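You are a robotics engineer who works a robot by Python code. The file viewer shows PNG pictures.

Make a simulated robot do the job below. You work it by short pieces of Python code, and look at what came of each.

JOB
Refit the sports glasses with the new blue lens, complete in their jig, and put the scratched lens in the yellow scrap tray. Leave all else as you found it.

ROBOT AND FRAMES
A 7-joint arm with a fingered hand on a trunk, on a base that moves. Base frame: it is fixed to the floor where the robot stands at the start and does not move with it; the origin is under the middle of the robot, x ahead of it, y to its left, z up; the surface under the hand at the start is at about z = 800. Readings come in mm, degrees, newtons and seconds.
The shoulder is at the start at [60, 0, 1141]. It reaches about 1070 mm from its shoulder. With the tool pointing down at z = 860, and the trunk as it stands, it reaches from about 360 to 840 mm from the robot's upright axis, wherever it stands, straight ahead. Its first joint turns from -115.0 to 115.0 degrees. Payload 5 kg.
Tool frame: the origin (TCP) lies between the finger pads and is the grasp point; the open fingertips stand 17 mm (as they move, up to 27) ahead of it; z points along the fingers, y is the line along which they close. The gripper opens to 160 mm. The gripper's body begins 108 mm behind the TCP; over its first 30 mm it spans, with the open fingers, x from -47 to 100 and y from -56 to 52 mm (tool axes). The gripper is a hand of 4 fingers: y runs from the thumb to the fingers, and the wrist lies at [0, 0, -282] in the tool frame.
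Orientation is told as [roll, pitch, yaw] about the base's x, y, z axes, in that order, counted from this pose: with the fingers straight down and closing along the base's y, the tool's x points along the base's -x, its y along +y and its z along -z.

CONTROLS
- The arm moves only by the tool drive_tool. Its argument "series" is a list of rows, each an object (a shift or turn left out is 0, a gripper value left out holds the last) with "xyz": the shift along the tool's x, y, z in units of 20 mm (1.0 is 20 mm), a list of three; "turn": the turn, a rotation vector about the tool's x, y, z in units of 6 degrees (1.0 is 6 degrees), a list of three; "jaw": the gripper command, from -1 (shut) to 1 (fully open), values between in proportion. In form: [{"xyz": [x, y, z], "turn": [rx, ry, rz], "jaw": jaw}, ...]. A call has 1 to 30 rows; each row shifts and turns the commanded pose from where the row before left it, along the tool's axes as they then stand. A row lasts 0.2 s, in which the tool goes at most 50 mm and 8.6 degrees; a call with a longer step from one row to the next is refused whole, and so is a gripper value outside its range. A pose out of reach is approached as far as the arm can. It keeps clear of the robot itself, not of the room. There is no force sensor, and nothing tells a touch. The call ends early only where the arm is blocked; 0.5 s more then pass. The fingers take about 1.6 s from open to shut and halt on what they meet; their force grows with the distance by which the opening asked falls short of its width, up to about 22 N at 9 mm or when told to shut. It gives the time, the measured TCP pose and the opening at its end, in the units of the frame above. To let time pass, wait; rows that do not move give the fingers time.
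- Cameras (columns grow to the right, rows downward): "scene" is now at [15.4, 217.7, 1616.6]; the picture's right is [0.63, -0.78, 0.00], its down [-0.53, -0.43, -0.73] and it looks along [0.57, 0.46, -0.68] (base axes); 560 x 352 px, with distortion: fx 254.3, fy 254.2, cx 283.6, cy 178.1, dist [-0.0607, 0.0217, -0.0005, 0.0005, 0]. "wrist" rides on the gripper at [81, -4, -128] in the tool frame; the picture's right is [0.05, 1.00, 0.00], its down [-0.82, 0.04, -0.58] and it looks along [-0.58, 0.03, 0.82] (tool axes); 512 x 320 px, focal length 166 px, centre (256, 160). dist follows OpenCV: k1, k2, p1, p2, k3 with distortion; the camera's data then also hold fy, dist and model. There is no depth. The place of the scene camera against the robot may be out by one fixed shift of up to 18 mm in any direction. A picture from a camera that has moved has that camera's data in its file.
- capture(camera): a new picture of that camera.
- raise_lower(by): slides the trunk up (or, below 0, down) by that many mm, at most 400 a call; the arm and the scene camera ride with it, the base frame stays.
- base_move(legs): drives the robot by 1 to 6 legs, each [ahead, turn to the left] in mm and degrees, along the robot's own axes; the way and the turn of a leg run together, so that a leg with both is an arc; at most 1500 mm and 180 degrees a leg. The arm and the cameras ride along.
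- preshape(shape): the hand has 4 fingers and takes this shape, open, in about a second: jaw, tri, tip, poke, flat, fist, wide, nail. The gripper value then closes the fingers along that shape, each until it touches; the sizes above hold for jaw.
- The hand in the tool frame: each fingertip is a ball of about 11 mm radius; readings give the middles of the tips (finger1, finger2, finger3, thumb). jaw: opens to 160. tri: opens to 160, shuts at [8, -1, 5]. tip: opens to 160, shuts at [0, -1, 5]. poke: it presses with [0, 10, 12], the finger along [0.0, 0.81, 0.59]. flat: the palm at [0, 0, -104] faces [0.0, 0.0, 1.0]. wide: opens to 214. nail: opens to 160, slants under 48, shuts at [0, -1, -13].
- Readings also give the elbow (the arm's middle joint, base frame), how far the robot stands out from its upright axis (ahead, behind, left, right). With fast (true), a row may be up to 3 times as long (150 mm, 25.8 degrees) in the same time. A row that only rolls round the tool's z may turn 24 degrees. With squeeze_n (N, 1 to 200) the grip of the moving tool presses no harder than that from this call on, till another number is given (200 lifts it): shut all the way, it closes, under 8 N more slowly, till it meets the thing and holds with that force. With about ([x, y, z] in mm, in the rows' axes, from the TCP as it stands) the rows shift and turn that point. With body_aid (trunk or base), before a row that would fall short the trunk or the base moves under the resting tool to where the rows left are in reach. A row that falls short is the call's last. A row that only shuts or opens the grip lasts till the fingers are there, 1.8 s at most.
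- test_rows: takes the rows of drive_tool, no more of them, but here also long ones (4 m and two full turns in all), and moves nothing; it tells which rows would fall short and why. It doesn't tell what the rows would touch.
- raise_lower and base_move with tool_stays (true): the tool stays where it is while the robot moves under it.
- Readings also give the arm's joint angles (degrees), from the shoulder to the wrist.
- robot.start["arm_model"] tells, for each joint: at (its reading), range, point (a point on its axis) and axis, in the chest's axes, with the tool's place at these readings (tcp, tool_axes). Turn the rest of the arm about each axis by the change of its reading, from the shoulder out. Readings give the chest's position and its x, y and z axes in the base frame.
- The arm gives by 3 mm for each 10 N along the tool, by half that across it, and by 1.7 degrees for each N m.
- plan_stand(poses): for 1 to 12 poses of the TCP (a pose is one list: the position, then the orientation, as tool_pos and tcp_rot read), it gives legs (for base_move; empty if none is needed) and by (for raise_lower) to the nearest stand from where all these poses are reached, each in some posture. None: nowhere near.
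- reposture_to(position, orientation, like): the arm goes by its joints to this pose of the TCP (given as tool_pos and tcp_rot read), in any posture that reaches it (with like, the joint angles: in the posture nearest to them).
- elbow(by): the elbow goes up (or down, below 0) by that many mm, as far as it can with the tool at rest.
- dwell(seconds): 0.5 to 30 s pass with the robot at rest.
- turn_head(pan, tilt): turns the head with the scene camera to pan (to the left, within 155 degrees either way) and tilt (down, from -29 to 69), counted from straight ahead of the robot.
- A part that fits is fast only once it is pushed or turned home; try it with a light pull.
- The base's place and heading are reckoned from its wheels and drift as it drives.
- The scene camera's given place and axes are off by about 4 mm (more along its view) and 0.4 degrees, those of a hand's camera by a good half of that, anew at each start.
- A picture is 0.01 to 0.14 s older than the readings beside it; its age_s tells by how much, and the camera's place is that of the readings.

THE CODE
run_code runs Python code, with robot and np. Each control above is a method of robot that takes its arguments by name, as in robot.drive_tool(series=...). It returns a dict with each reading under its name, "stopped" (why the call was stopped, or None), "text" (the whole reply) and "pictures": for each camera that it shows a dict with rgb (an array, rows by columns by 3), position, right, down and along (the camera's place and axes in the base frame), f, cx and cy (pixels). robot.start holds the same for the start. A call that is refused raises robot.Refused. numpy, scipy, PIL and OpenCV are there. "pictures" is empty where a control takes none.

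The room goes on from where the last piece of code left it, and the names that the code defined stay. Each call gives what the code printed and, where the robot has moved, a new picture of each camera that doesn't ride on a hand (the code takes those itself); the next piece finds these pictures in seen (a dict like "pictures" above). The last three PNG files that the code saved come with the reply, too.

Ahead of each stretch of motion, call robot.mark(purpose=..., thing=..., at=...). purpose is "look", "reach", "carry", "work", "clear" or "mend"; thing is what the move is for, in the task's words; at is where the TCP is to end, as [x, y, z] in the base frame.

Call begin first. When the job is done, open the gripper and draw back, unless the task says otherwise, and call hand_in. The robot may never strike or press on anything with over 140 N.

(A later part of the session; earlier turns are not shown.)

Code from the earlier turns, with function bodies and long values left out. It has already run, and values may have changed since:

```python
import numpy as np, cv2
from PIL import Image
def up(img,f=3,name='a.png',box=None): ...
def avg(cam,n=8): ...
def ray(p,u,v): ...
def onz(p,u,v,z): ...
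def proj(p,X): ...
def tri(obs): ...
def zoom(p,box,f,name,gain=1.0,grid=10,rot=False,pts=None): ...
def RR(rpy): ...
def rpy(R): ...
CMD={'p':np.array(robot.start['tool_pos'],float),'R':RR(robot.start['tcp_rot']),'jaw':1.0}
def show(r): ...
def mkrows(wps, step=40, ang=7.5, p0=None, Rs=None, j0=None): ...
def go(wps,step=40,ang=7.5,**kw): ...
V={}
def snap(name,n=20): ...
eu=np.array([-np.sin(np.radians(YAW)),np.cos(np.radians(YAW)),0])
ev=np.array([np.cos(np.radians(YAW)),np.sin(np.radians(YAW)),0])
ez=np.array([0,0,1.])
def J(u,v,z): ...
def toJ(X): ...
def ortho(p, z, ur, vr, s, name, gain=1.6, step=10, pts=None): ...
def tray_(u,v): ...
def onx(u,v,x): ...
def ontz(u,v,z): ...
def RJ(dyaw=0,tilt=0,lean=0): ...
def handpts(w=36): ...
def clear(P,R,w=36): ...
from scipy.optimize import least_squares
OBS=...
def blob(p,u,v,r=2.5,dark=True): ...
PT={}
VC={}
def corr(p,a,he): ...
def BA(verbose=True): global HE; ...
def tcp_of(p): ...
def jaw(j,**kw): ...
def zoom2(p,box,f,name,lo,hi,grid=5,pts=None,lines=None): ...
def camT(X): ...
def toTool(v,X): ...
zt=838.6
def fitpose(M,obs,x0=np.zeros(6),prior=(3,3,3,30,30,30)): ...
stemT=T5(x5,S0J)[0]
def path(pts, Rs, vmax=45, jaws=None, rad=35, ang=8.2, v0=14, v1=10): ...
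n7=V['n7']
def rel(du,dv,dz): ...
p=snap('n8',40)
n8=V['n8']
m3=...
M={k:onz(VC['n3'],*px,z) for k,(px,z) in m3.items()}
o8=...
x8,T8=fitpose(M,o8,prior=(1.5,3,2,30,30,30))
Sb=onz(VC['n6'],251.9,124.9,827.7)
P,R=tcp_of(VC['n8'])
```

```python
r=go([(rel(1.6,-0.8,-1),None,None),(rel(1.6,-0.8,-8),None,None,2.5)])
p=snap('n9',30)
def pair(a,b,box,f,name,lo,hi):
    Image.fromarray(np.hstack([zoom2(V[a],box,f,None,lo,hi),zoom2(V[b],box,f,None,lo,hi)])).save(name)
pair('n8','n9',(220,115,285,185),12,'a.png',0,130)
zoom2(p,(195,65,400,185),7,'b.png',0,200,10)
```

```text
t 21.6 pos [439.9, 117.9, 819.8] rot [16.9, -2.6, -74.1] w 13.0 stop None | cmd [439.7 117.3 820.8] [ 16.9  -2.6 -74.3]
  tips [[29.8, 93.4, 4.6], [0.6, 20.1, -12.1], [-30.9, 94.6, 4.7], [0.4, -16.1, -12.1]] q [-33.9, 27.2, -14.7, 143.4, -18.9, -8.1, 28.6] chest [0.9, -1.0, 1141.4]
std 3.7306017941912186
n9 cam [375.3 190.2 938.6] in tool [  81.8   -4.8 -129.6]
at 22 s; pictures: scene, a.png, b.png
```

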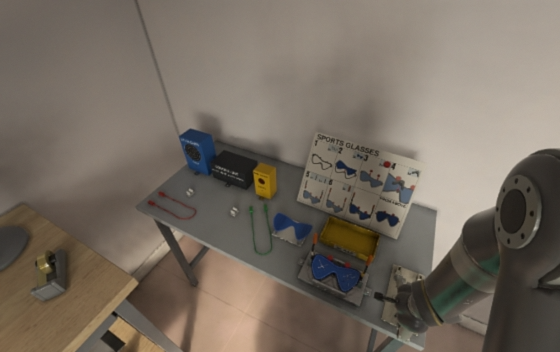

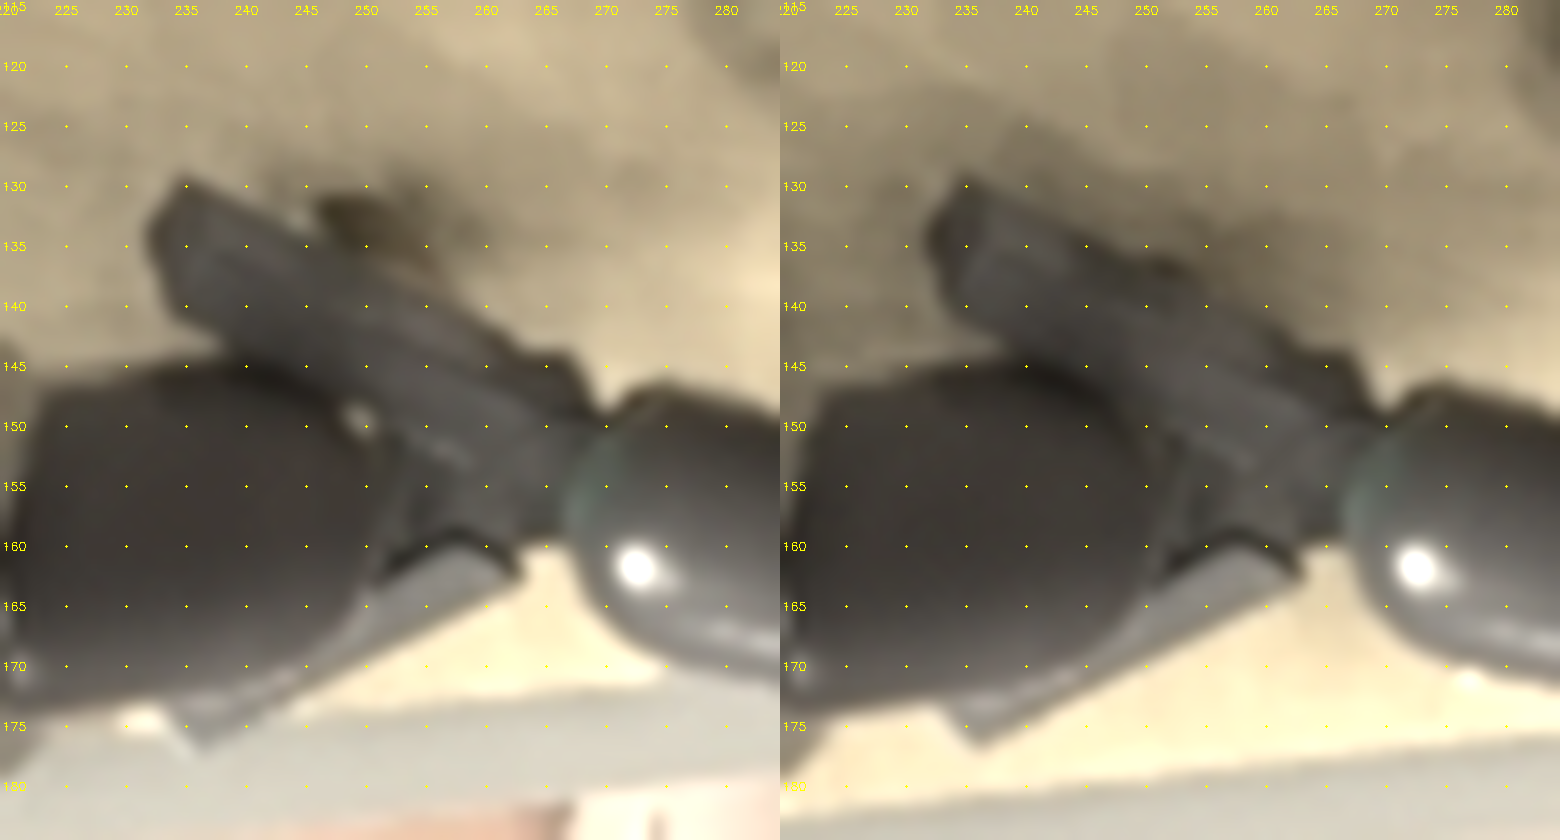

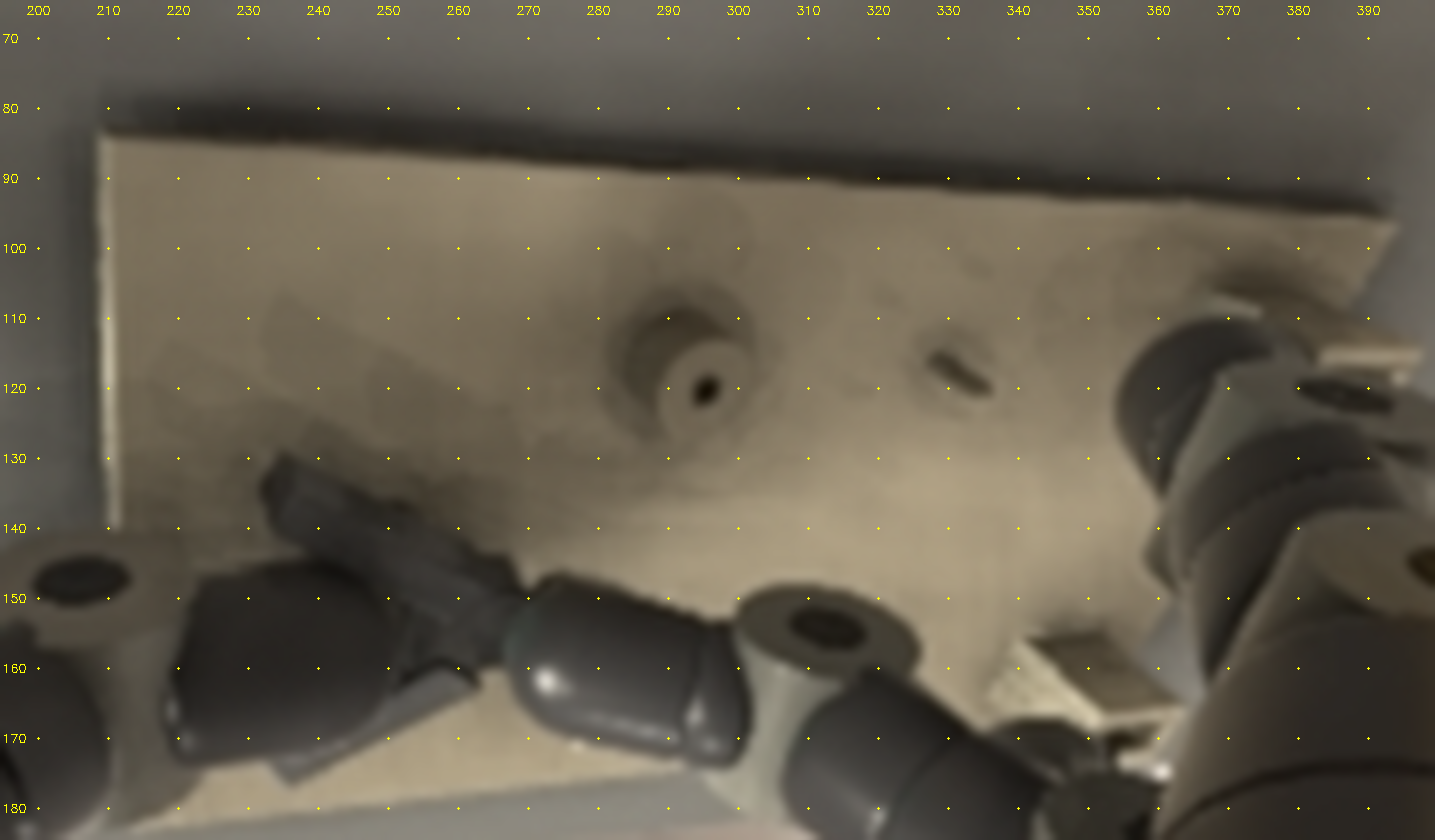

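```python
r=go([(rel(0,0,-4),None,None,2)])
p=snap('n10',30)
pair('n9','n10',(220,115,285,185),12,'a.png',0,130)
def pnp(v,obs,verbose=True):
    ks=list(obs); X=np.array([PT[k] for k in ks]); U=np.array([obs[k] for k in ks])
    f=lambda a:np.concatenate([((proj(corr(V[v],a,HE),X)-U)/0.25).ravel(),a[:3]/0.9,a[3:]/0.12])
    s=least_squares(f,np.zeros(6)); VC[v]=corr(V[v],s.x,HE); P,R=tcp_of(VC[v])
    if verbose: print(v,'tcp',toJ(P).round(1),'act-cmd',(toJ(P)-toJ(V[v]['cp'])).round(1),'rms',np.sqrt(((proj(VC[v],X)-U)**2).mean()).round(2))
    return P,R
def track(a,b,ks,h=7):
    # follow features of view a into view b by template matching
    out={}; ga=V[a]['rgb'].astype(np.float32).mean(2); gb=V[b]['rgb'].astype(np.float32).mean(2)
    pb=corr(V[b],np.zeros(6),HE)
    for k in ks:
        X=PT[k]; s=np.arange(-h,h+.01,.25); G=X+s[None,:,None]*eu+s[:,None,None]*ev
        s2=np.arange(-h-3,h+3.01,.25); G2=X+s2[None,:,None]*eu+s2[:,None,None]*ev
        A=proj(VC[a],G.reshape(-1,3)).reshape(G.shape[:2]+(2,)).astype(np.float32); Bq=proj(pb,G2.reshape(-1,3)).reshape(G2.shape[:2]+(2,)).astype(np.float32)
        ta=cv2.remap(ga,A[...,0],A[...,1],cv2.INTER_CUBIC); tb=cv2.remap(gb,Bq[...,0],Bq[...,1],cv2.INTER_CUBIC)
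        m=cv2.matchTemplate(tb,ta,cv2.TM_CCOEFF_NORMED); _,c,_,(x,y)=cv2.minMaxLoc(m)
        if c>0.8 and 0<x<24 and 0<y<24:
            sub=lambda a_,b_,c_:0.5*(a_-c_)/(a_-2*b_+c_)
            x=x+sub(*m[y,x-1:x+2]); y=y+sub(*m[y-1:y+2,int(round(x))])
            out[k]=tuple(proj(pb,X+(x-12)*.25*eu+(y-12)*.25*ev)[0].round(2))
    return out
for v in('n9','n10'):
    o=track('n8',v,['sockL','rackNL','rackFL'],4); print(o); pnp(v,o)
```

```text
t 22.2 pos [439.6, 118.3, 819.1] rot [16.9, -2.6, -74.0] w 12.9 stop None | cmd [439.7 117.3 816.8] [ 16.9  -2.6 -74.3]
  tips [[29.8, 93.4, 4.6], [0.6, 20.1, -12.1], [-30.9, 94.6, 4.7], [0.4, -16.1, -12.1]] q [-34.1, 27.7, -14.8, 143.4, -18.7, -8.5, 28.7] chest [0.8, -0.9, 1141.5]
std 2.723230238038937
n10 cam [377.2 189.3 935.1] in tool [  80.1   -3.9 -126.3]
{'sockL': (np.float64(295.49), np.float64(120.4)), 'rackNL': (np.float64(208.71), np.float64(83.69)), 'rackFL': (np.float64(394.02), np.float64(96.28))}
n9 tcp [-223.3  -33.8  820.3] act-cmd [ 0.2  0.8 -0.5] rms 0.06
{'sockL': (np.float64(297.34), np.float64(121.4)), 'rackNL': (np.float64(208.97), np.float64(83.85)), 'rackFL': (np.float64(396.59), np.float64(96.58))}
n10 tcp [-223.9  -33.7  817.3] act-cmd [-0.4  0.9  0.4] rms 0.12
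at 22 s; pictures: scene, a.png
```

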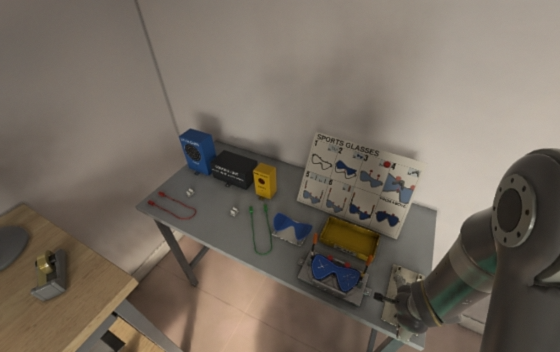

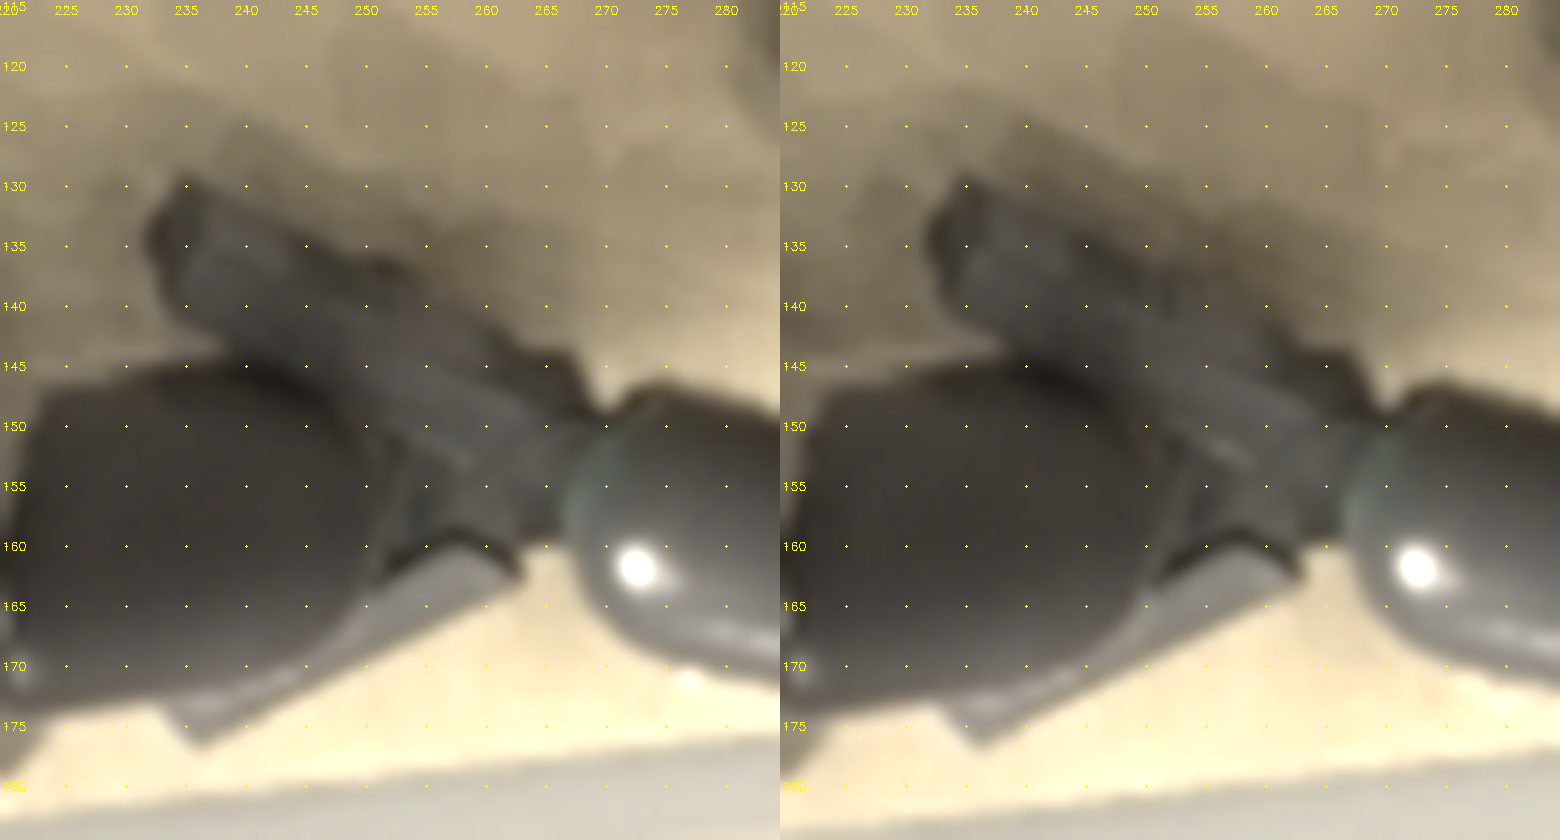

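```python
r=go([(rel(0,0,-2),None,None,2)])
p=snap('n11',30)
pair('n10','n11',(220,115,285,185),12,'a.png',0,130)
o=track('n8','n11',['sockL','rackNL','rackFL'],4); print(o); pnp('n11',o)
```

```text
t 22.9 pos [439.8, 117.6, 818.5] rot [17.0, -2.6, -74.1] w 14.2 stop None | cmd [439.7 117.3 814.8] [ 16.9  -2.6 -74.3]
  tips [[29.7, 94.8, 4.9], [0.6, 20.1, -12.1], [-29.4, 94.7, 5.2], [0.3, -16.2, -13.0]] q [-34.1, 27.9, -14.9, 143.4, -18.5, -8.9, 28.7] chest [0.5, -1.1, 1141.5]
std 4.0562595834622295
n11 cam [375.8 189.2 934.3] in tool [  81.1   -5.1 -126.6]
{'sockL': (np.float64(298.01), np.float64(122.24)), 'rackNL': (np.float64(209.19), np.float64(84.85)), 'rackFL': (np.float64(397.35), np.float64(97.45))}
n11 tcp [-223.5  -33.8  816. ] act-cmd [-0.   0.8  1.2] rms 0.13
at 23 s; pictures: scene, a.png
```

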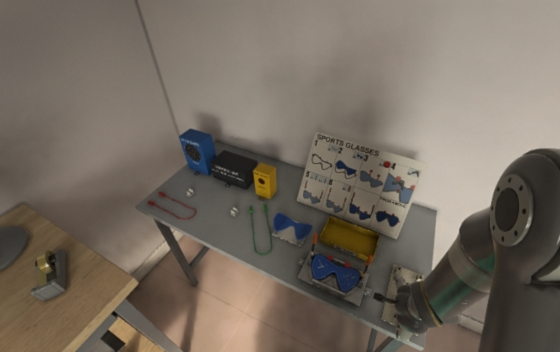

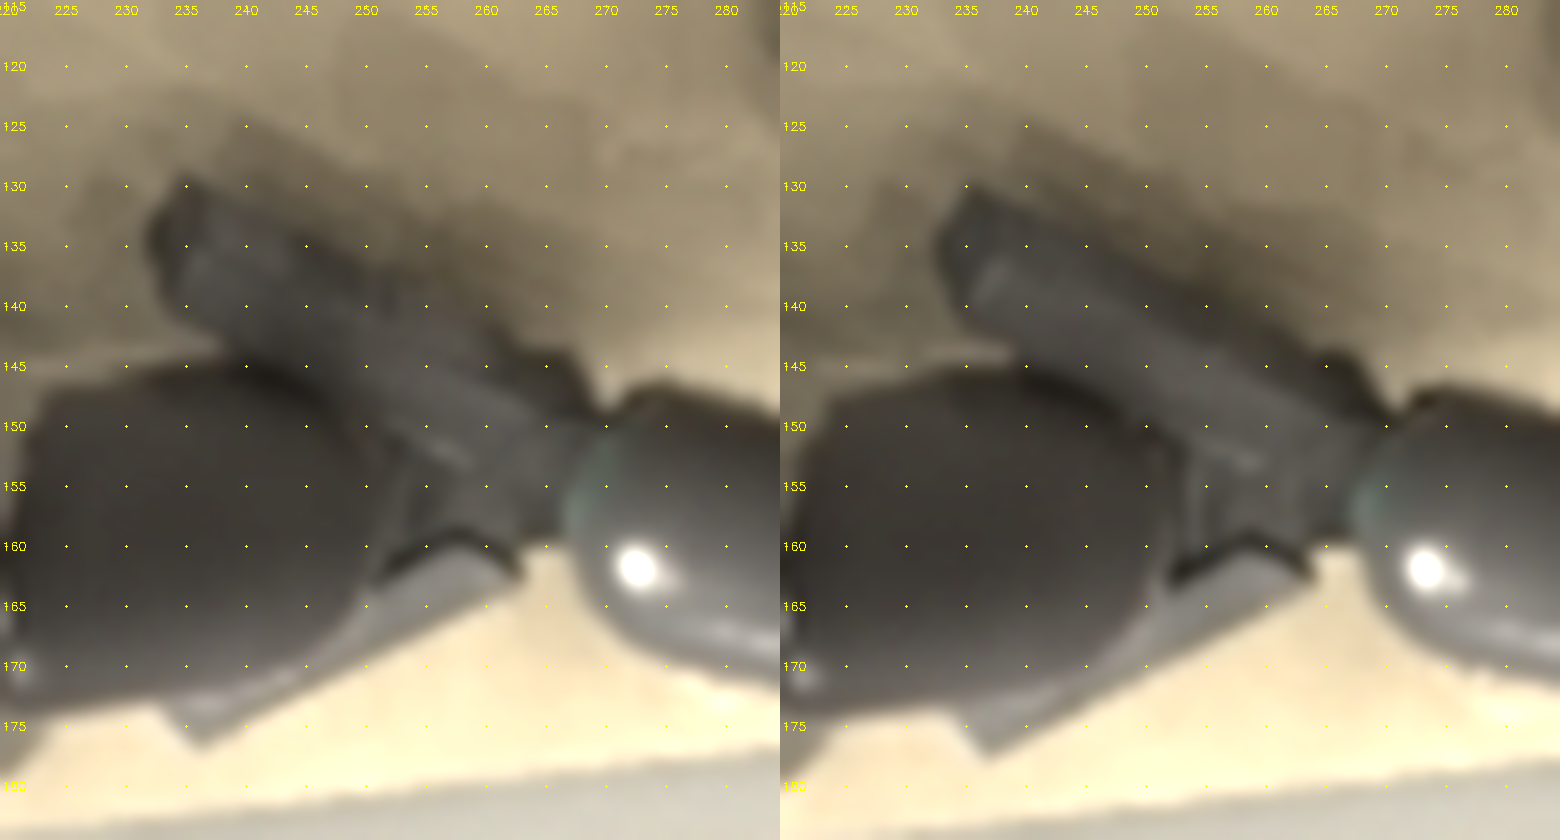

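```python
robot.mark(purpose='clear',thing='nose piece',at=rel(0,0,45).round().tolist())
r=go([(rel(0,0,1.2),None,-0.8),(rel(0,0,1.2),None,-0.62)]+[(rel(0,0,1.2),None,None)]*3+[(rel(0,0,10),None,None,5),(rel(0,0,50),None,-0.58,20)])
p=snap('n12',30)
zoom(p,(0,0,512,320),3,'a.png',1.1,grid=20)
zoom2(p,(205,90,300,165),14,'b.png',0,170)
```

```text
t 25.8 pos [440.9, 116.9, 865.5] rot [17.0, -2.6, -74.1] w 32.9 stop None | cmd [439.7 117.3 864.8] [ 16.9  -2.6 -74.3]
  tips [[30.4, 122.3, -11.7], [0.9, 27.6, -12.7], [-30.0, 124.2, -15.4], [-0.2, -29.1, -14.2]] q [-29.5, 18.4, -10.4, 144.0, -22.8, 1.4, 25.7] chest [1.0, -0.8, 1141.4]
std 3.7235784910584804
n12 cam [377.2 189.2 983.4] in tool [  81.5   -4.1 -128.5]
at 26 s; pictures: scene, a.png, b.png
```

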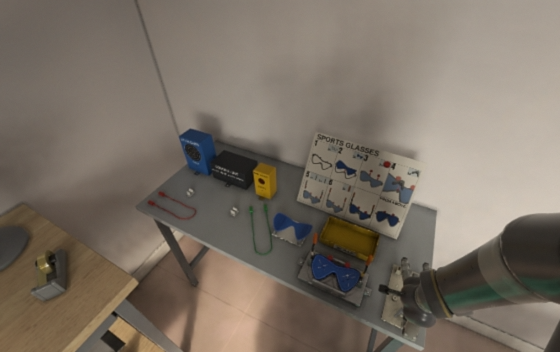

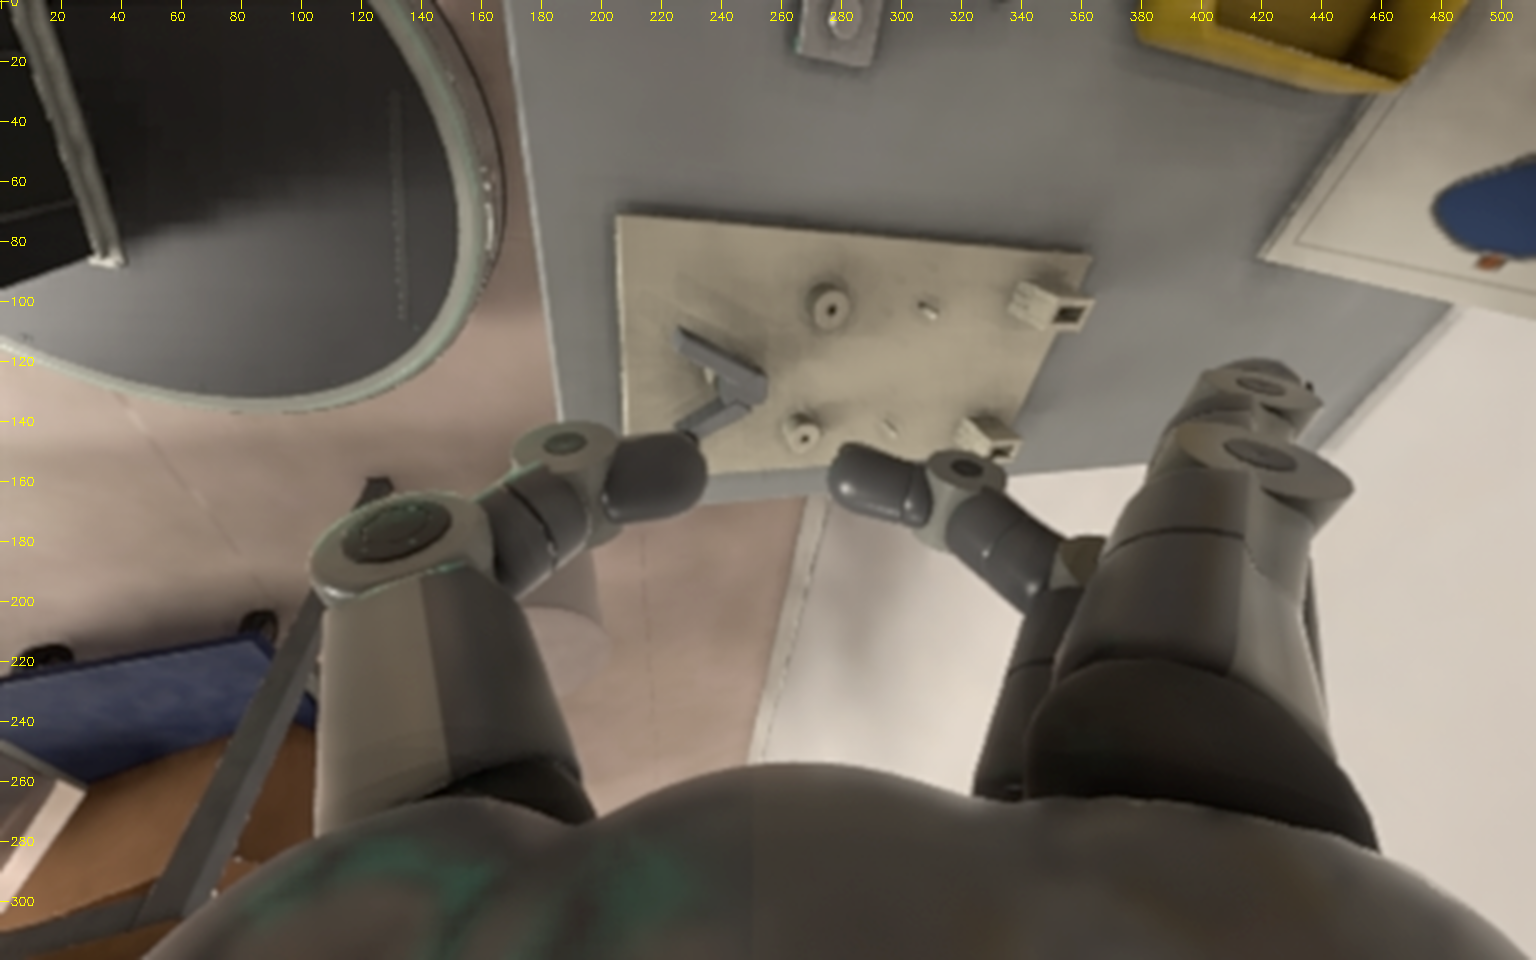

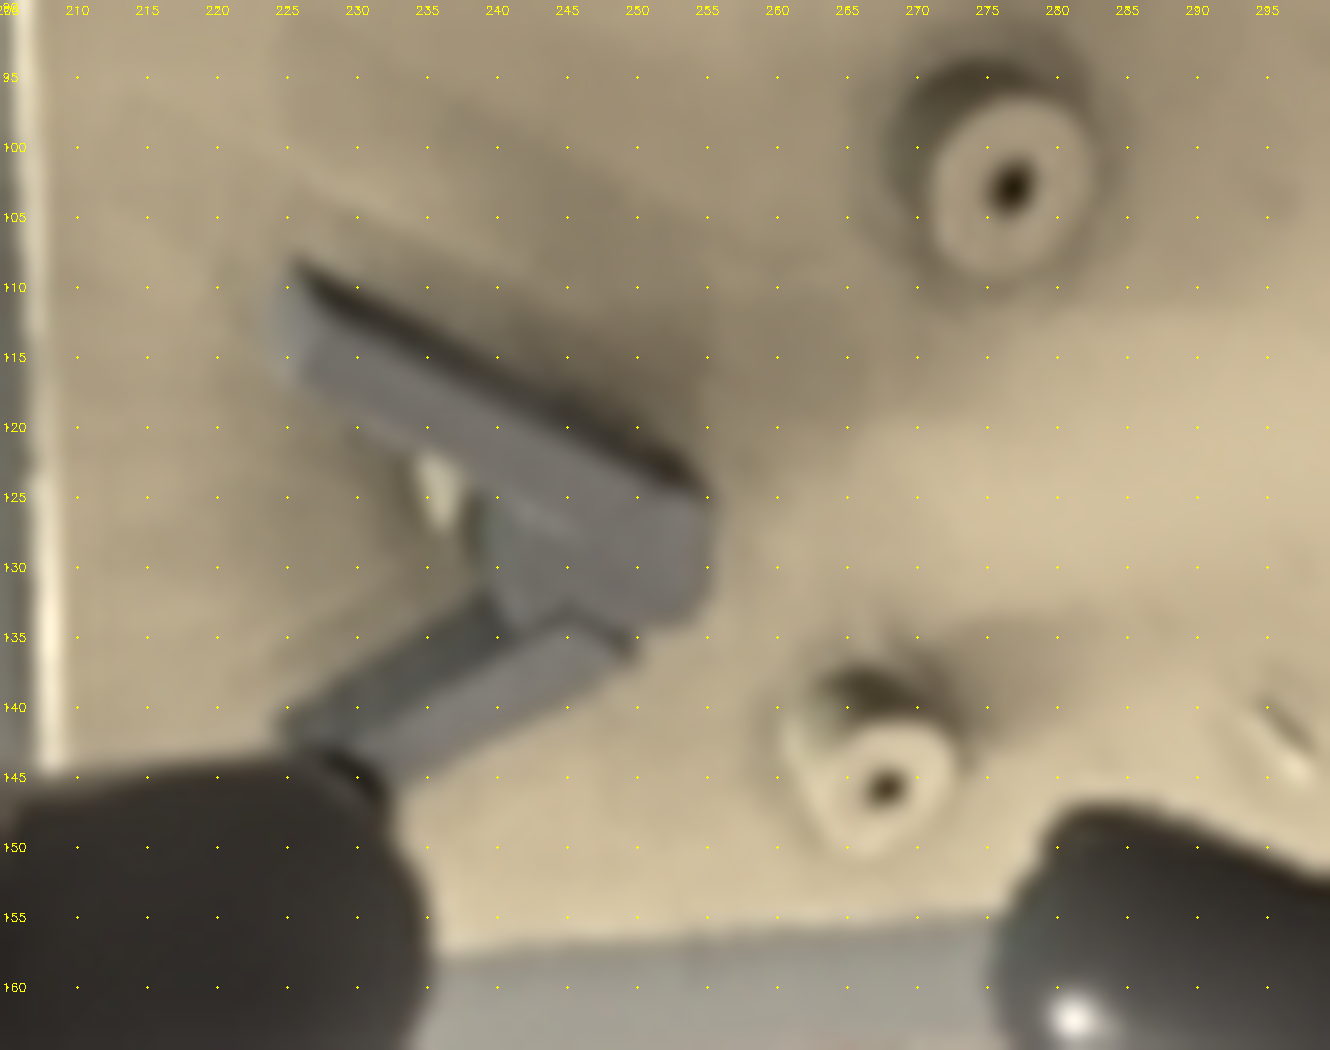

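```python
n12=V['n12']
OBS['n12']={'sockL':blob(n12,276.7,102.9,2.6),'sockR':blob(n12,267.7,145.7,2.2),'rectL':blob(n12,356,104.5,4),'rackNL':(204.7,71.3),'rackFL':(363.5,84.5),'rectLc':(364.7,100)}
OBS['n12'].update({k:v for k,v in track('n7','n12',['rackNL','rackFL','rectLc'],4).items()})
BA(False); pnp('n12',OBS['n12'])
for k,px in dict(apexL=(255.3,125.5),apexR=(253.8,134.3),rootRi=(245,133.6),rootRo=(249.5,137.2),wingLo=(227.8,112.3),wingLi=(225,116.7)).items(): print(k,(toJ(onz(VC['n12'],*px,824.3 if 'apex' in k else 826))-toJ(PT['sockA'])).round(1))
G=np.array([1,-1,-8.5])
RpR=RJ(-10,0,-4); pinR=J(-28.9,31.6,837.9); pinL=J(30.9,31.8,837.9)
OFF=-0.2*eu+1.0*ev-1.0*ez   # where the arm ends, less its command
Pg=pinR-RpR@G; print(toJ(Pg),clear(Pg,RpR,32))
robot.mark(purpose='reach',thing='right red pin',at=Pg.round().tolist())
wp=path([J(-205,-20,1015),J(-29,31,1015),Pg-OFF+25*ez],[(0.55,RpR)],rad=35)
for w_ in wp: 
    c=clear(w_[0],w_[1],33); print(toJ(w_[0]).round(),min(v[0] for v in c.values()),end='; ')
assert min(min(v[0] for v in clear(w_[0],w_[1],33).values()) for w_ in wp)>6
r=go(wp,ang=8.5)
p=snap('a1',30)
zoom(p,(0,0,512,320),3,'a.png',1.3,grid=20)
zoom2(p,(170,60,320,200),9,'b.png',0,150)
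```

```text
he [-1.04  0.26  0.34 -0.    0.06 -0.04]
n12 tcp [-224.   -33.8  865.1] act-cmd [-0.4  0.8  0.2] rms 0.08
apexL [ 5.7 12.1  9.4]
apexR [-5.2 11.7  9.4]
rootRi [-3.1  0.8 11.1]
rootRo [-7.8  6.5 11.1]
wingLo [ 20.9 -18.9  11.1]
wingLi [ 16.4 -21.6  11.1]
[-30.63997908  32.30862135 829.49046205] {'thumb': (37.7, 830.0), 'f2': (58.4, 830.5), 'f1': (94.1, 828.4), 'f3': (53.3, 832.6), 'cam': (30.2, 940.4), 'rod': (38.0, 957.5), 'body': (11.3, 933.7)}
[-222.  -33.  879.] 65.9; [-219.  -31.  902.] 64.8; [-214.  -27.  942.] 81.4; [-208.  -23.  987.] 109.9; [-179.  -12. 1015.] 90.7; [-135.    0. 1015.] 52.0; [ -92.   13. 1015.] 28.9; [ -49.   25. 1013.] 39.2; [-29.  31. 977.] 39.6; [-30.  31. 932.] 38.5; [-30.  31. 892.] 20.7; [-30.  31. 867.] 11.2; [-30.  31. 855.] 11.1; t 28.8 pos [461.5, 317.2, 854.3] rot [0.2, -4.1, -87.7] w 33.2 stop None | cmd [464.1 319.8 855.5] [ -0.  -4. -88.]
  tips [[30.4, 122.3, -11.7], [0.9, 27.6, -12.7], [-31.3, 125.2, -15.1], [0.2, -30.3, -13.9]] q [-34.4, 36.4, 7.0, 107.8, -23.9, 45.4, 35.6] chest [0.7, -0.9, 1141.4]
std 2.954212361361753
a1 cam [454.4 407.2 975.7] in tool [  81.3   -3.  -127.6]
at 29 s; pictures: scene, a.png, b.png
```

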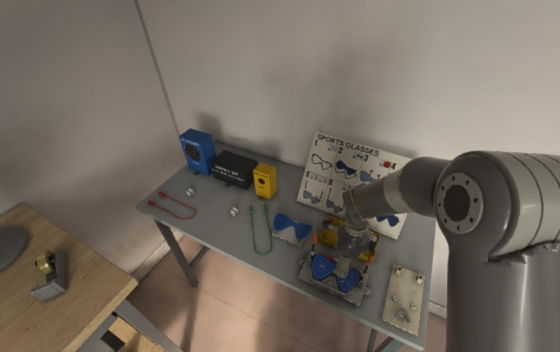

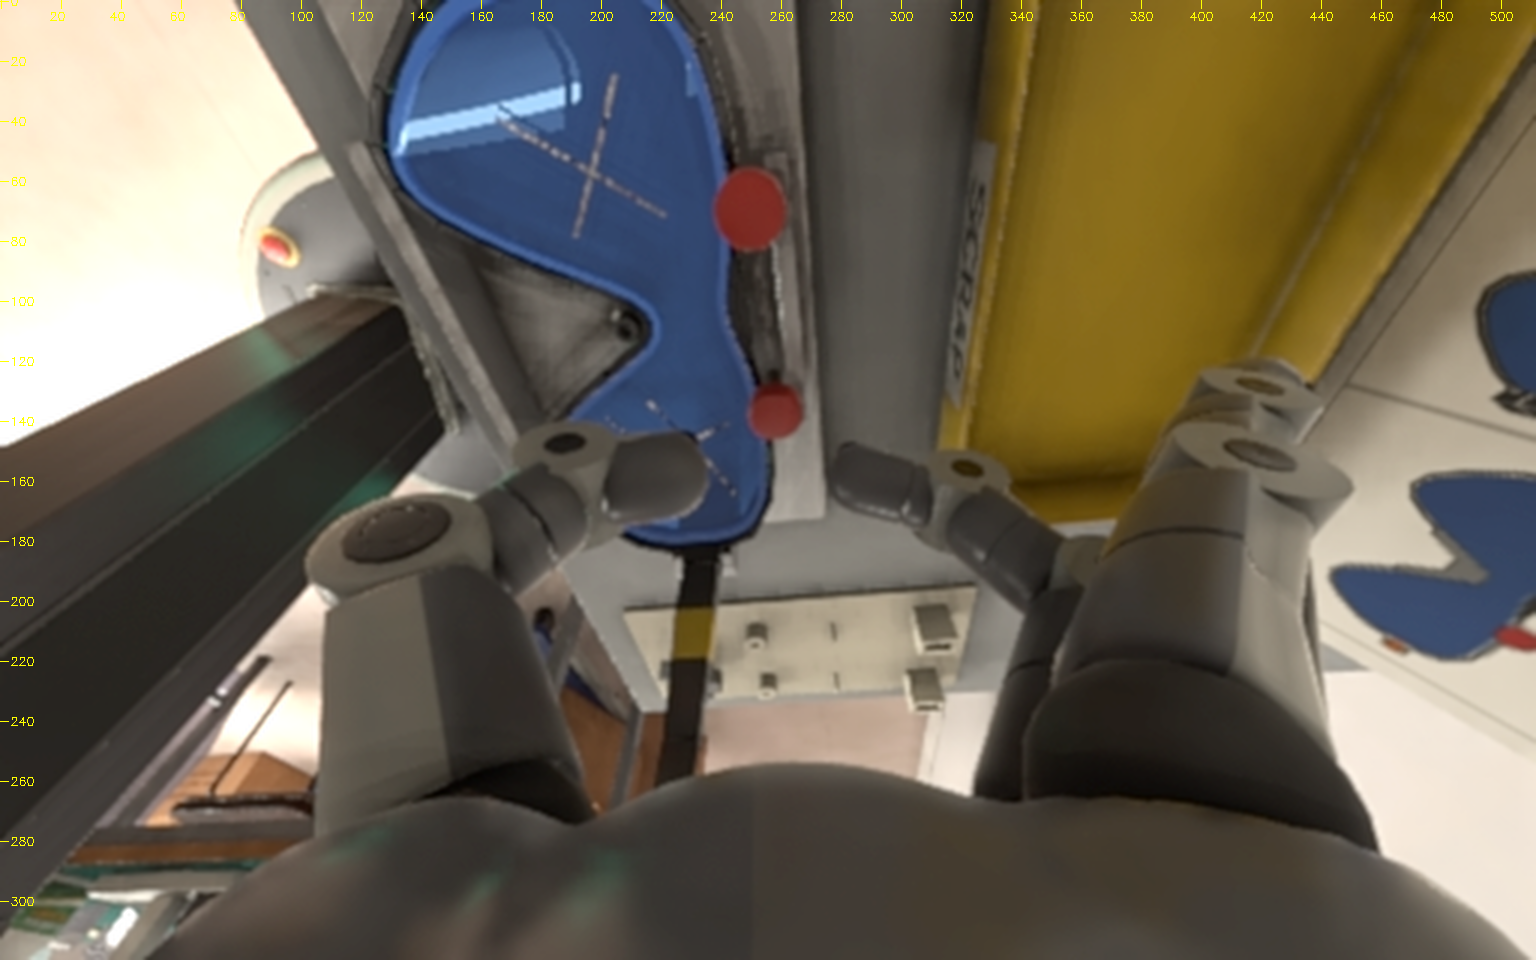

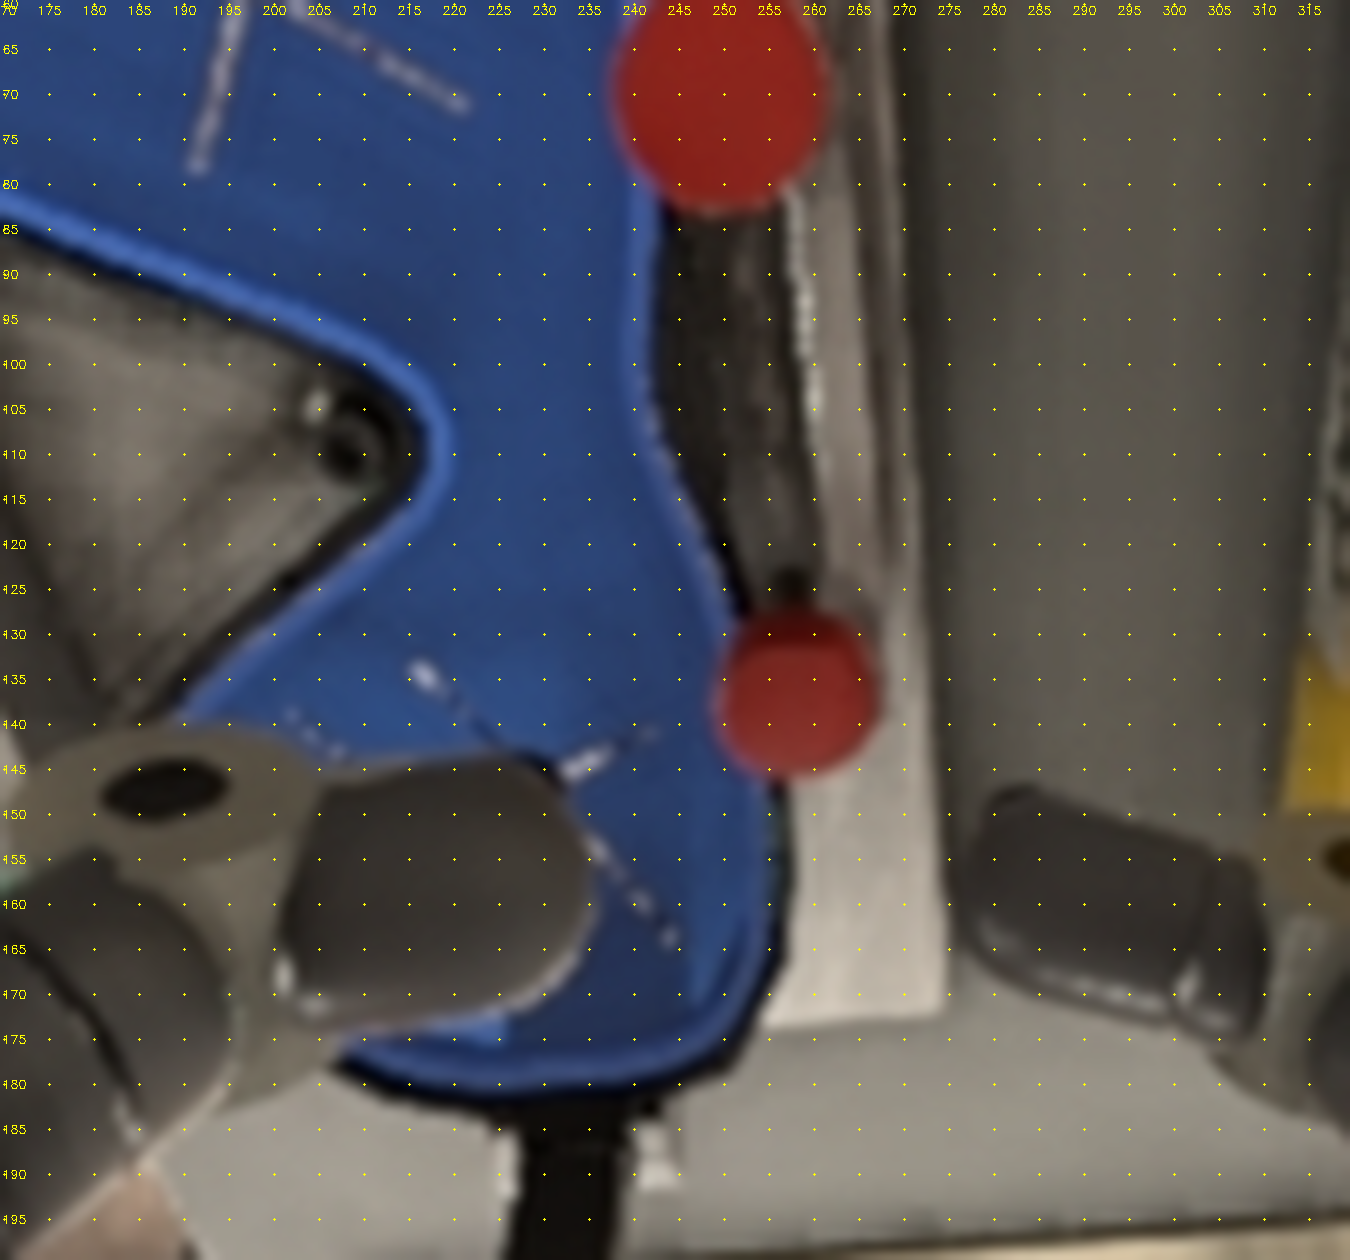

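```python
a1=V['a1']
OBS['a1']={'pinL':(249.5,69.3),'pinR':(257.8,138.6),'crossL':(197.5,57),'sLb':(221.7,71.6),'sLc':(191.2,79),'sLd':(204.7,24),'jigFR':(274.8,172),'rackNL':(207,202.3),'rackFL':(325.2,195.6),'boss':(208.3,109.4),'sRa':(244.3,164.3),'sockL':blob(a1,251.5,213,1.5)}
zoom2(a1,(195,190,335,245),10,'a.png',0,200)
OBS['a1'].pop('sockL')
BA()
def redcont(p,c,rad):
    f=6; x0,y0=int(c[0]-rad),int(c[1]-rad); x0=max(x0,0); y0=max(y0,0)
    im=p['rgb'][y0:y0+2*int(rad)+1,x0:x0+2*int(rad)+1].astype(np.float32)
    red=(im[...,0]-0.5*(im[...,1]+im[...,2]))
    red=cv2.resize(red,None,fx=f,fy=f,interpolation=cv2.INTER_CUBIC)
    im=cv2.resize(im,None,fx=f,fy=f,interpolation=cv2.INTER_CUBIC)
    rel_=red/(im.sum(2)+30)
    m=((rel_>0.16)&(red>6)).astype(np.uint8)
    cs,_=cv2.findContours(m,cv2.RETR_EXTERNAL,cv2.CHAIN_APPROX_NONE); C=max(cs,key=cv2.contourArea)[::4,0].astype(float)
    return (C+.5)/f-.5+[x0,y0]
def cylhull(pr,c,n,r,h):
    n=n/np.linalg.norm(n); a=np.cross(n,[1,0,0]); a/=np.linalg.norm(a); b=np.cross(n,a); t=np.linspace(0,2*np.pi,72,endpoint=False)[:,None]
    top=c+r*(np.cos(t)*a+np.sin(t)*b); return pr(top),pr(top-h*n)
def sdist(C,pts):
    d=np.linspace(0,2*np.pi,120,endpoint=False); D=np.stack([np.cos(d),np.sin(d)],1)
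    return ((C@D.T)-(pts@D.T).max(0)).max(1)
CT={}
for k,vs in(('pinL',['w2','n1','n2','n3','n5','n6','a1']),('pinR',['w0','w2','n3','a1'])):
    for v in vs: CT[k,v]=redcont(V[v],OBS[v][k],19 if v not in('w2','w0') else 12)
def f(x):
    res=[]
    for (k,v),C in CT.items():
        c=x[:3] if k=='pinL' else x[3:6]
        t,b=cylhull(lambda X:proj(VC[v],X),c,ez,x[6],x[7]); res.append((sdist(C,np.vstack([t,b]))-x[8])/0.3/np.sqrt(len(C)/20))
    return np.concatenate(res)
s=least_squares(f,np.r_[pinL,pinR,9.2,6,0],loss='soft_l1'); print(toJ(s.x[:3]).round(2),toJ(s.x[3:6]).round(2),s.x[6:].round(2),np.sqrt((s.fun**2).mean()))
PINFIT=s.x
ims=[]
for k,v in(('pinL','n3'),('pinR','n3'),('pinR','a1'),('pinR','w0')):
    c=s.x[:3] if k=='pinL' else s.x[3:6]; t,b=cylhull(lambda X:proj(VC[v],X),c,ez,s.x[6],s.x[7]); u,v_=map(int,OBS[v][k])
    ims.append(zoom2(V[v],(u-17,v_-19,u+17,v_+15),12,None,0,150,lines=[t,b]))
Image.fromarray(np.hstack(ims)).save('b.png')
P,R=tcp_of(VC['a1']); print('tcp',toJ(P).round(1),'act-cmd',(toJ(P)-toJ(CMD['p'])).round(1))
```

```text
w0 [-0.47 -0.37  0.27  0.01 -0.07 -0.06] rms 0.33 [('sLb', [-0.1, 1.2]), ('sLc', [0.2, -0.8]), ('wingLi', [0.1, 0.8]), ('wingRo', [-0.0, 0.7])]
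w2 [ 0.15  0.83 -0.18 -0.05  0.17 -0.05] rms 0.29 [('sLc', [-0.8, -0.8])]
n1 [0.49 0.41 0.18 0.05 0.02 0.17] rms 0.29 [('sLc', [-0.3, 0.7])]
n2 [-0.5  -1.13 -0.41  0.05 -0.07  0.02] rms 0.28 [('sLc', [-0.5, 1.0])]
n3 [ 0.38 -0.15  0.76  0.03 -0.04 -0.16] rms 0.26 [('wingRo', [-1.0, 0.2])]
n5 [ 0.98  0.37  0.38  0.02 -0.35 -0.01] rms 0.22 []
n6 [-1.24 -0.85 -0.71 -0.13  0.16  0.14] rms 0.2 []
n7 [ 0.08 -0.12 -0.99  0.03  0.06 -0.05] rms 0.09 []
n8 [ 0.46 -0.2  -0.16 -0.03  0.02 -0.07] rms 0.11 []
n12 [-0.44  0.25  0.11  0.08 -0.03 -0.07] rms 0.09 []
a1 [-0.    0.88  0.68 -0.11  0.2   0.21] rms 0.55 [('rackNL', [0.3, 0.7]), ('sLc', [0.3, -1.8]), ('sRa', [0.9, 0.9])]
he [-1.2   0.22 -0.05  0.01  0.02 -0.07]
{'apexL': [6.4, 0.4, 836.3], 'apexR': [-5.5, 0.6, 836.9], 'boss': [0.1, -11.9, 827.2], 'crossL': [42.5, -6.6, 831.0], 'hubN': [0.1, -16.0, 836.8], 'jigFL': [106.3, 47.6, 808.6], 'jigFR': [-103.8, 47.1, 809.7], 'jigNL': [103.3, -66.6, 813.2], 'jigNR': [-103.7, -66.9, 810.4], 'pinL': [30.6, 31.6, 837.5], 'pinR': [-29.3, 31.4, 838.5], 'rackFL': [-172.9, 127.1, 802.8], 'rackNL': [-173.0, -72.2, 802.1], 'rectL': [-191.1, 102.4, 826.3], 'rectLc': [-184.7, 113.2, 825.6], 'rectR': [-258.7, 102.1, 826.2], 'rectRc': [-249.3, 108.6, 828.5], 'rootRi': [-4.4, -11.1, 837.0], 'rootRo': [-8.4, -4.4, 837.0], 'sLa': [56.2, -23.4, 835.9], 'sLb': [30.5, 8.5, 829.6], 'sLc': [29.0, -16.8, 828.9], 'sLd': [60.1, 6.5, 838.0], 'sRa': [-60.6, 14.3, 840.6], 'sockA': [-224.9, -34.4, 814.6], 'sockL': [-196.6, 2.5, 814.7], 'sockR': [-252.9, 2.4, 814.5], 'topR': [-81.1, -1.5, 985.1], 'wallNL': [55.7, -59.4, 832.6], 'wingLi': [17.0, -32.4, 839.7], 'wingLo': [22.5, -31.0, 838.6], 'wingRi': [-16.6, -33.0, 837.9], 'wingRo': [-21.9, -30.9, 838.6]}
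[ 30.28  31.97 837.91] [-29.29  31.94 837.76] [8.78 5.38 0.25] 1.1455421558592347
tcp [-32.8  28.7 854.1] act-cmd [-2.3 -2.6 -1.4]
at 29 s; pictures: a.png, b.png
```

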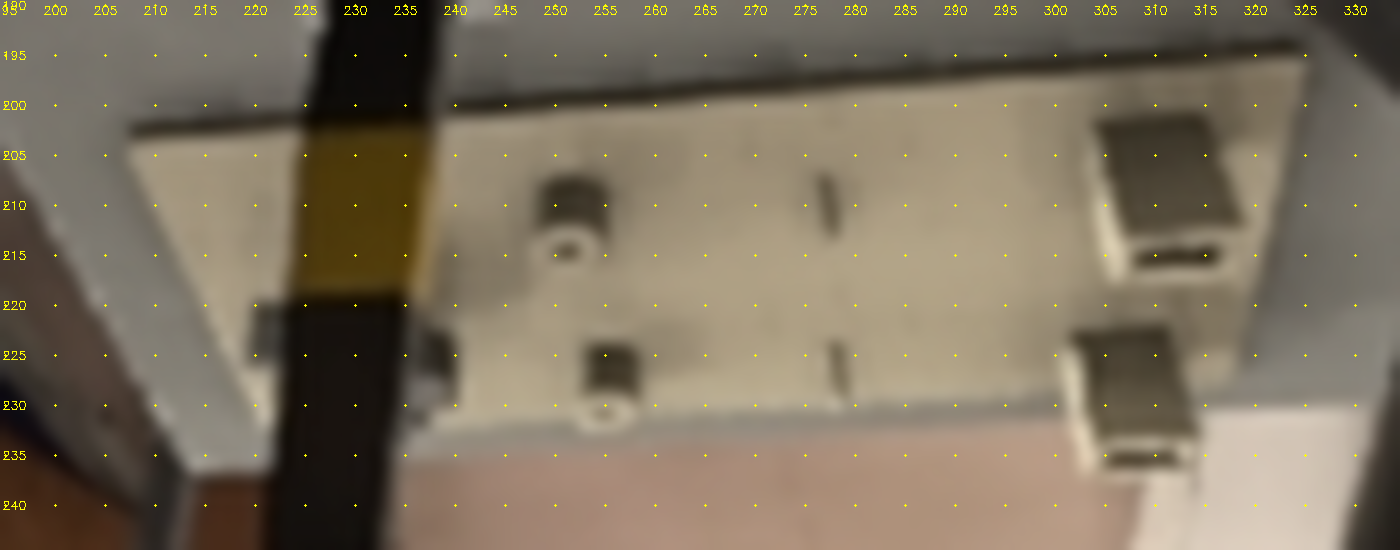

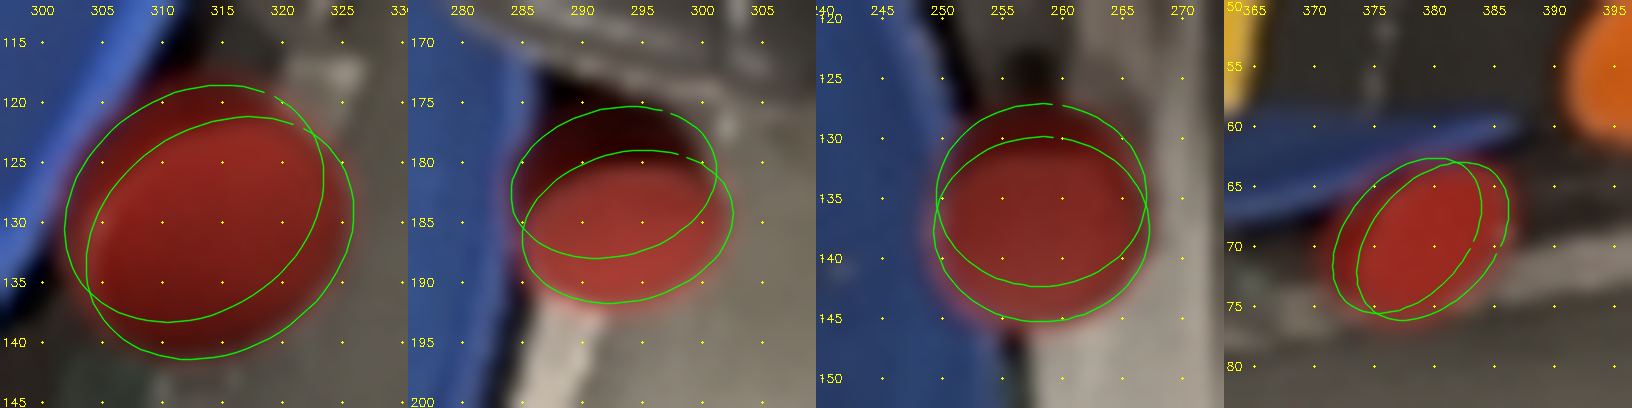

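```python
for k in('sLc','sLb','sRa'):
    for v in OBS: OBS[v].pop(k,None)
    PT.pop(k,None)
OBS['a1'].update(sockL=(251.2,214.7),sockR=(255,230.6),rectL=(312.2,215.2),rectR=(308.5,235.4))
BA(False)
print('thumb front',ontz(235.4,158.3,-13.7).round(1),'finger front',ontz(275.7,158.7,-12.3).round(1))
P,R=tcp_of(VC['a1']); off=P-CMD['p']; print('off',(toJ(P)-toJ(CMD['p'])).round(1))
pinR=J(-29.3,31.6,838.5); print(toJ(PT['pinR']),toJ(PT['pinL']))
G=np.array([0.3,-1,-11])
Pg=pinR-R@G; print(toJ(Pg))
r=go([(Pg-off+12*ez,None,None,7),(Pg-off+0.3*ez,None,None,4)])
p=snap('a2',20)
zoom2(p,(180,70,330,200),9,'a.png',0,150)
```

```text
he [-1.12  0.26  0.07 -0.01  0.02 -0.07]
thumb front [  0.5 -16.7 -13.7] finger front [  0.9  17.5 -12.3]
off [-2.5 -2.6 -1.7]
[-29.33460273  31.50300796 838.38527577] [ 30.65286522  31.6987291  837.42305071]
[-30.55873911  32.38789754 827.55070712]
t 30.3 pos [466.7, 322.4, 828.9] rot [0.2, -4.1, -87.7] w 33.2 stop None | cmd [467.2 322.9 829.5] [ -0.  -4. -88.]
  tips [[30.4, 122.3, -11.7], [0.9, 27.6, -12.7], [-31.3, 125.2, -15.1], [0.2, -30.3, -13.9]] q [-35.0, 39.7, 6.5, 106.3, -23.8, 43.2, 36.9] chest [0.8, -0.8, 1141.4]
std 3.2625326562779344
a2 cam [458.6 412.6 949.8] in tool [  81.6   -4.  -127.1]
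at 30 s; pictures: scene, a.png
```

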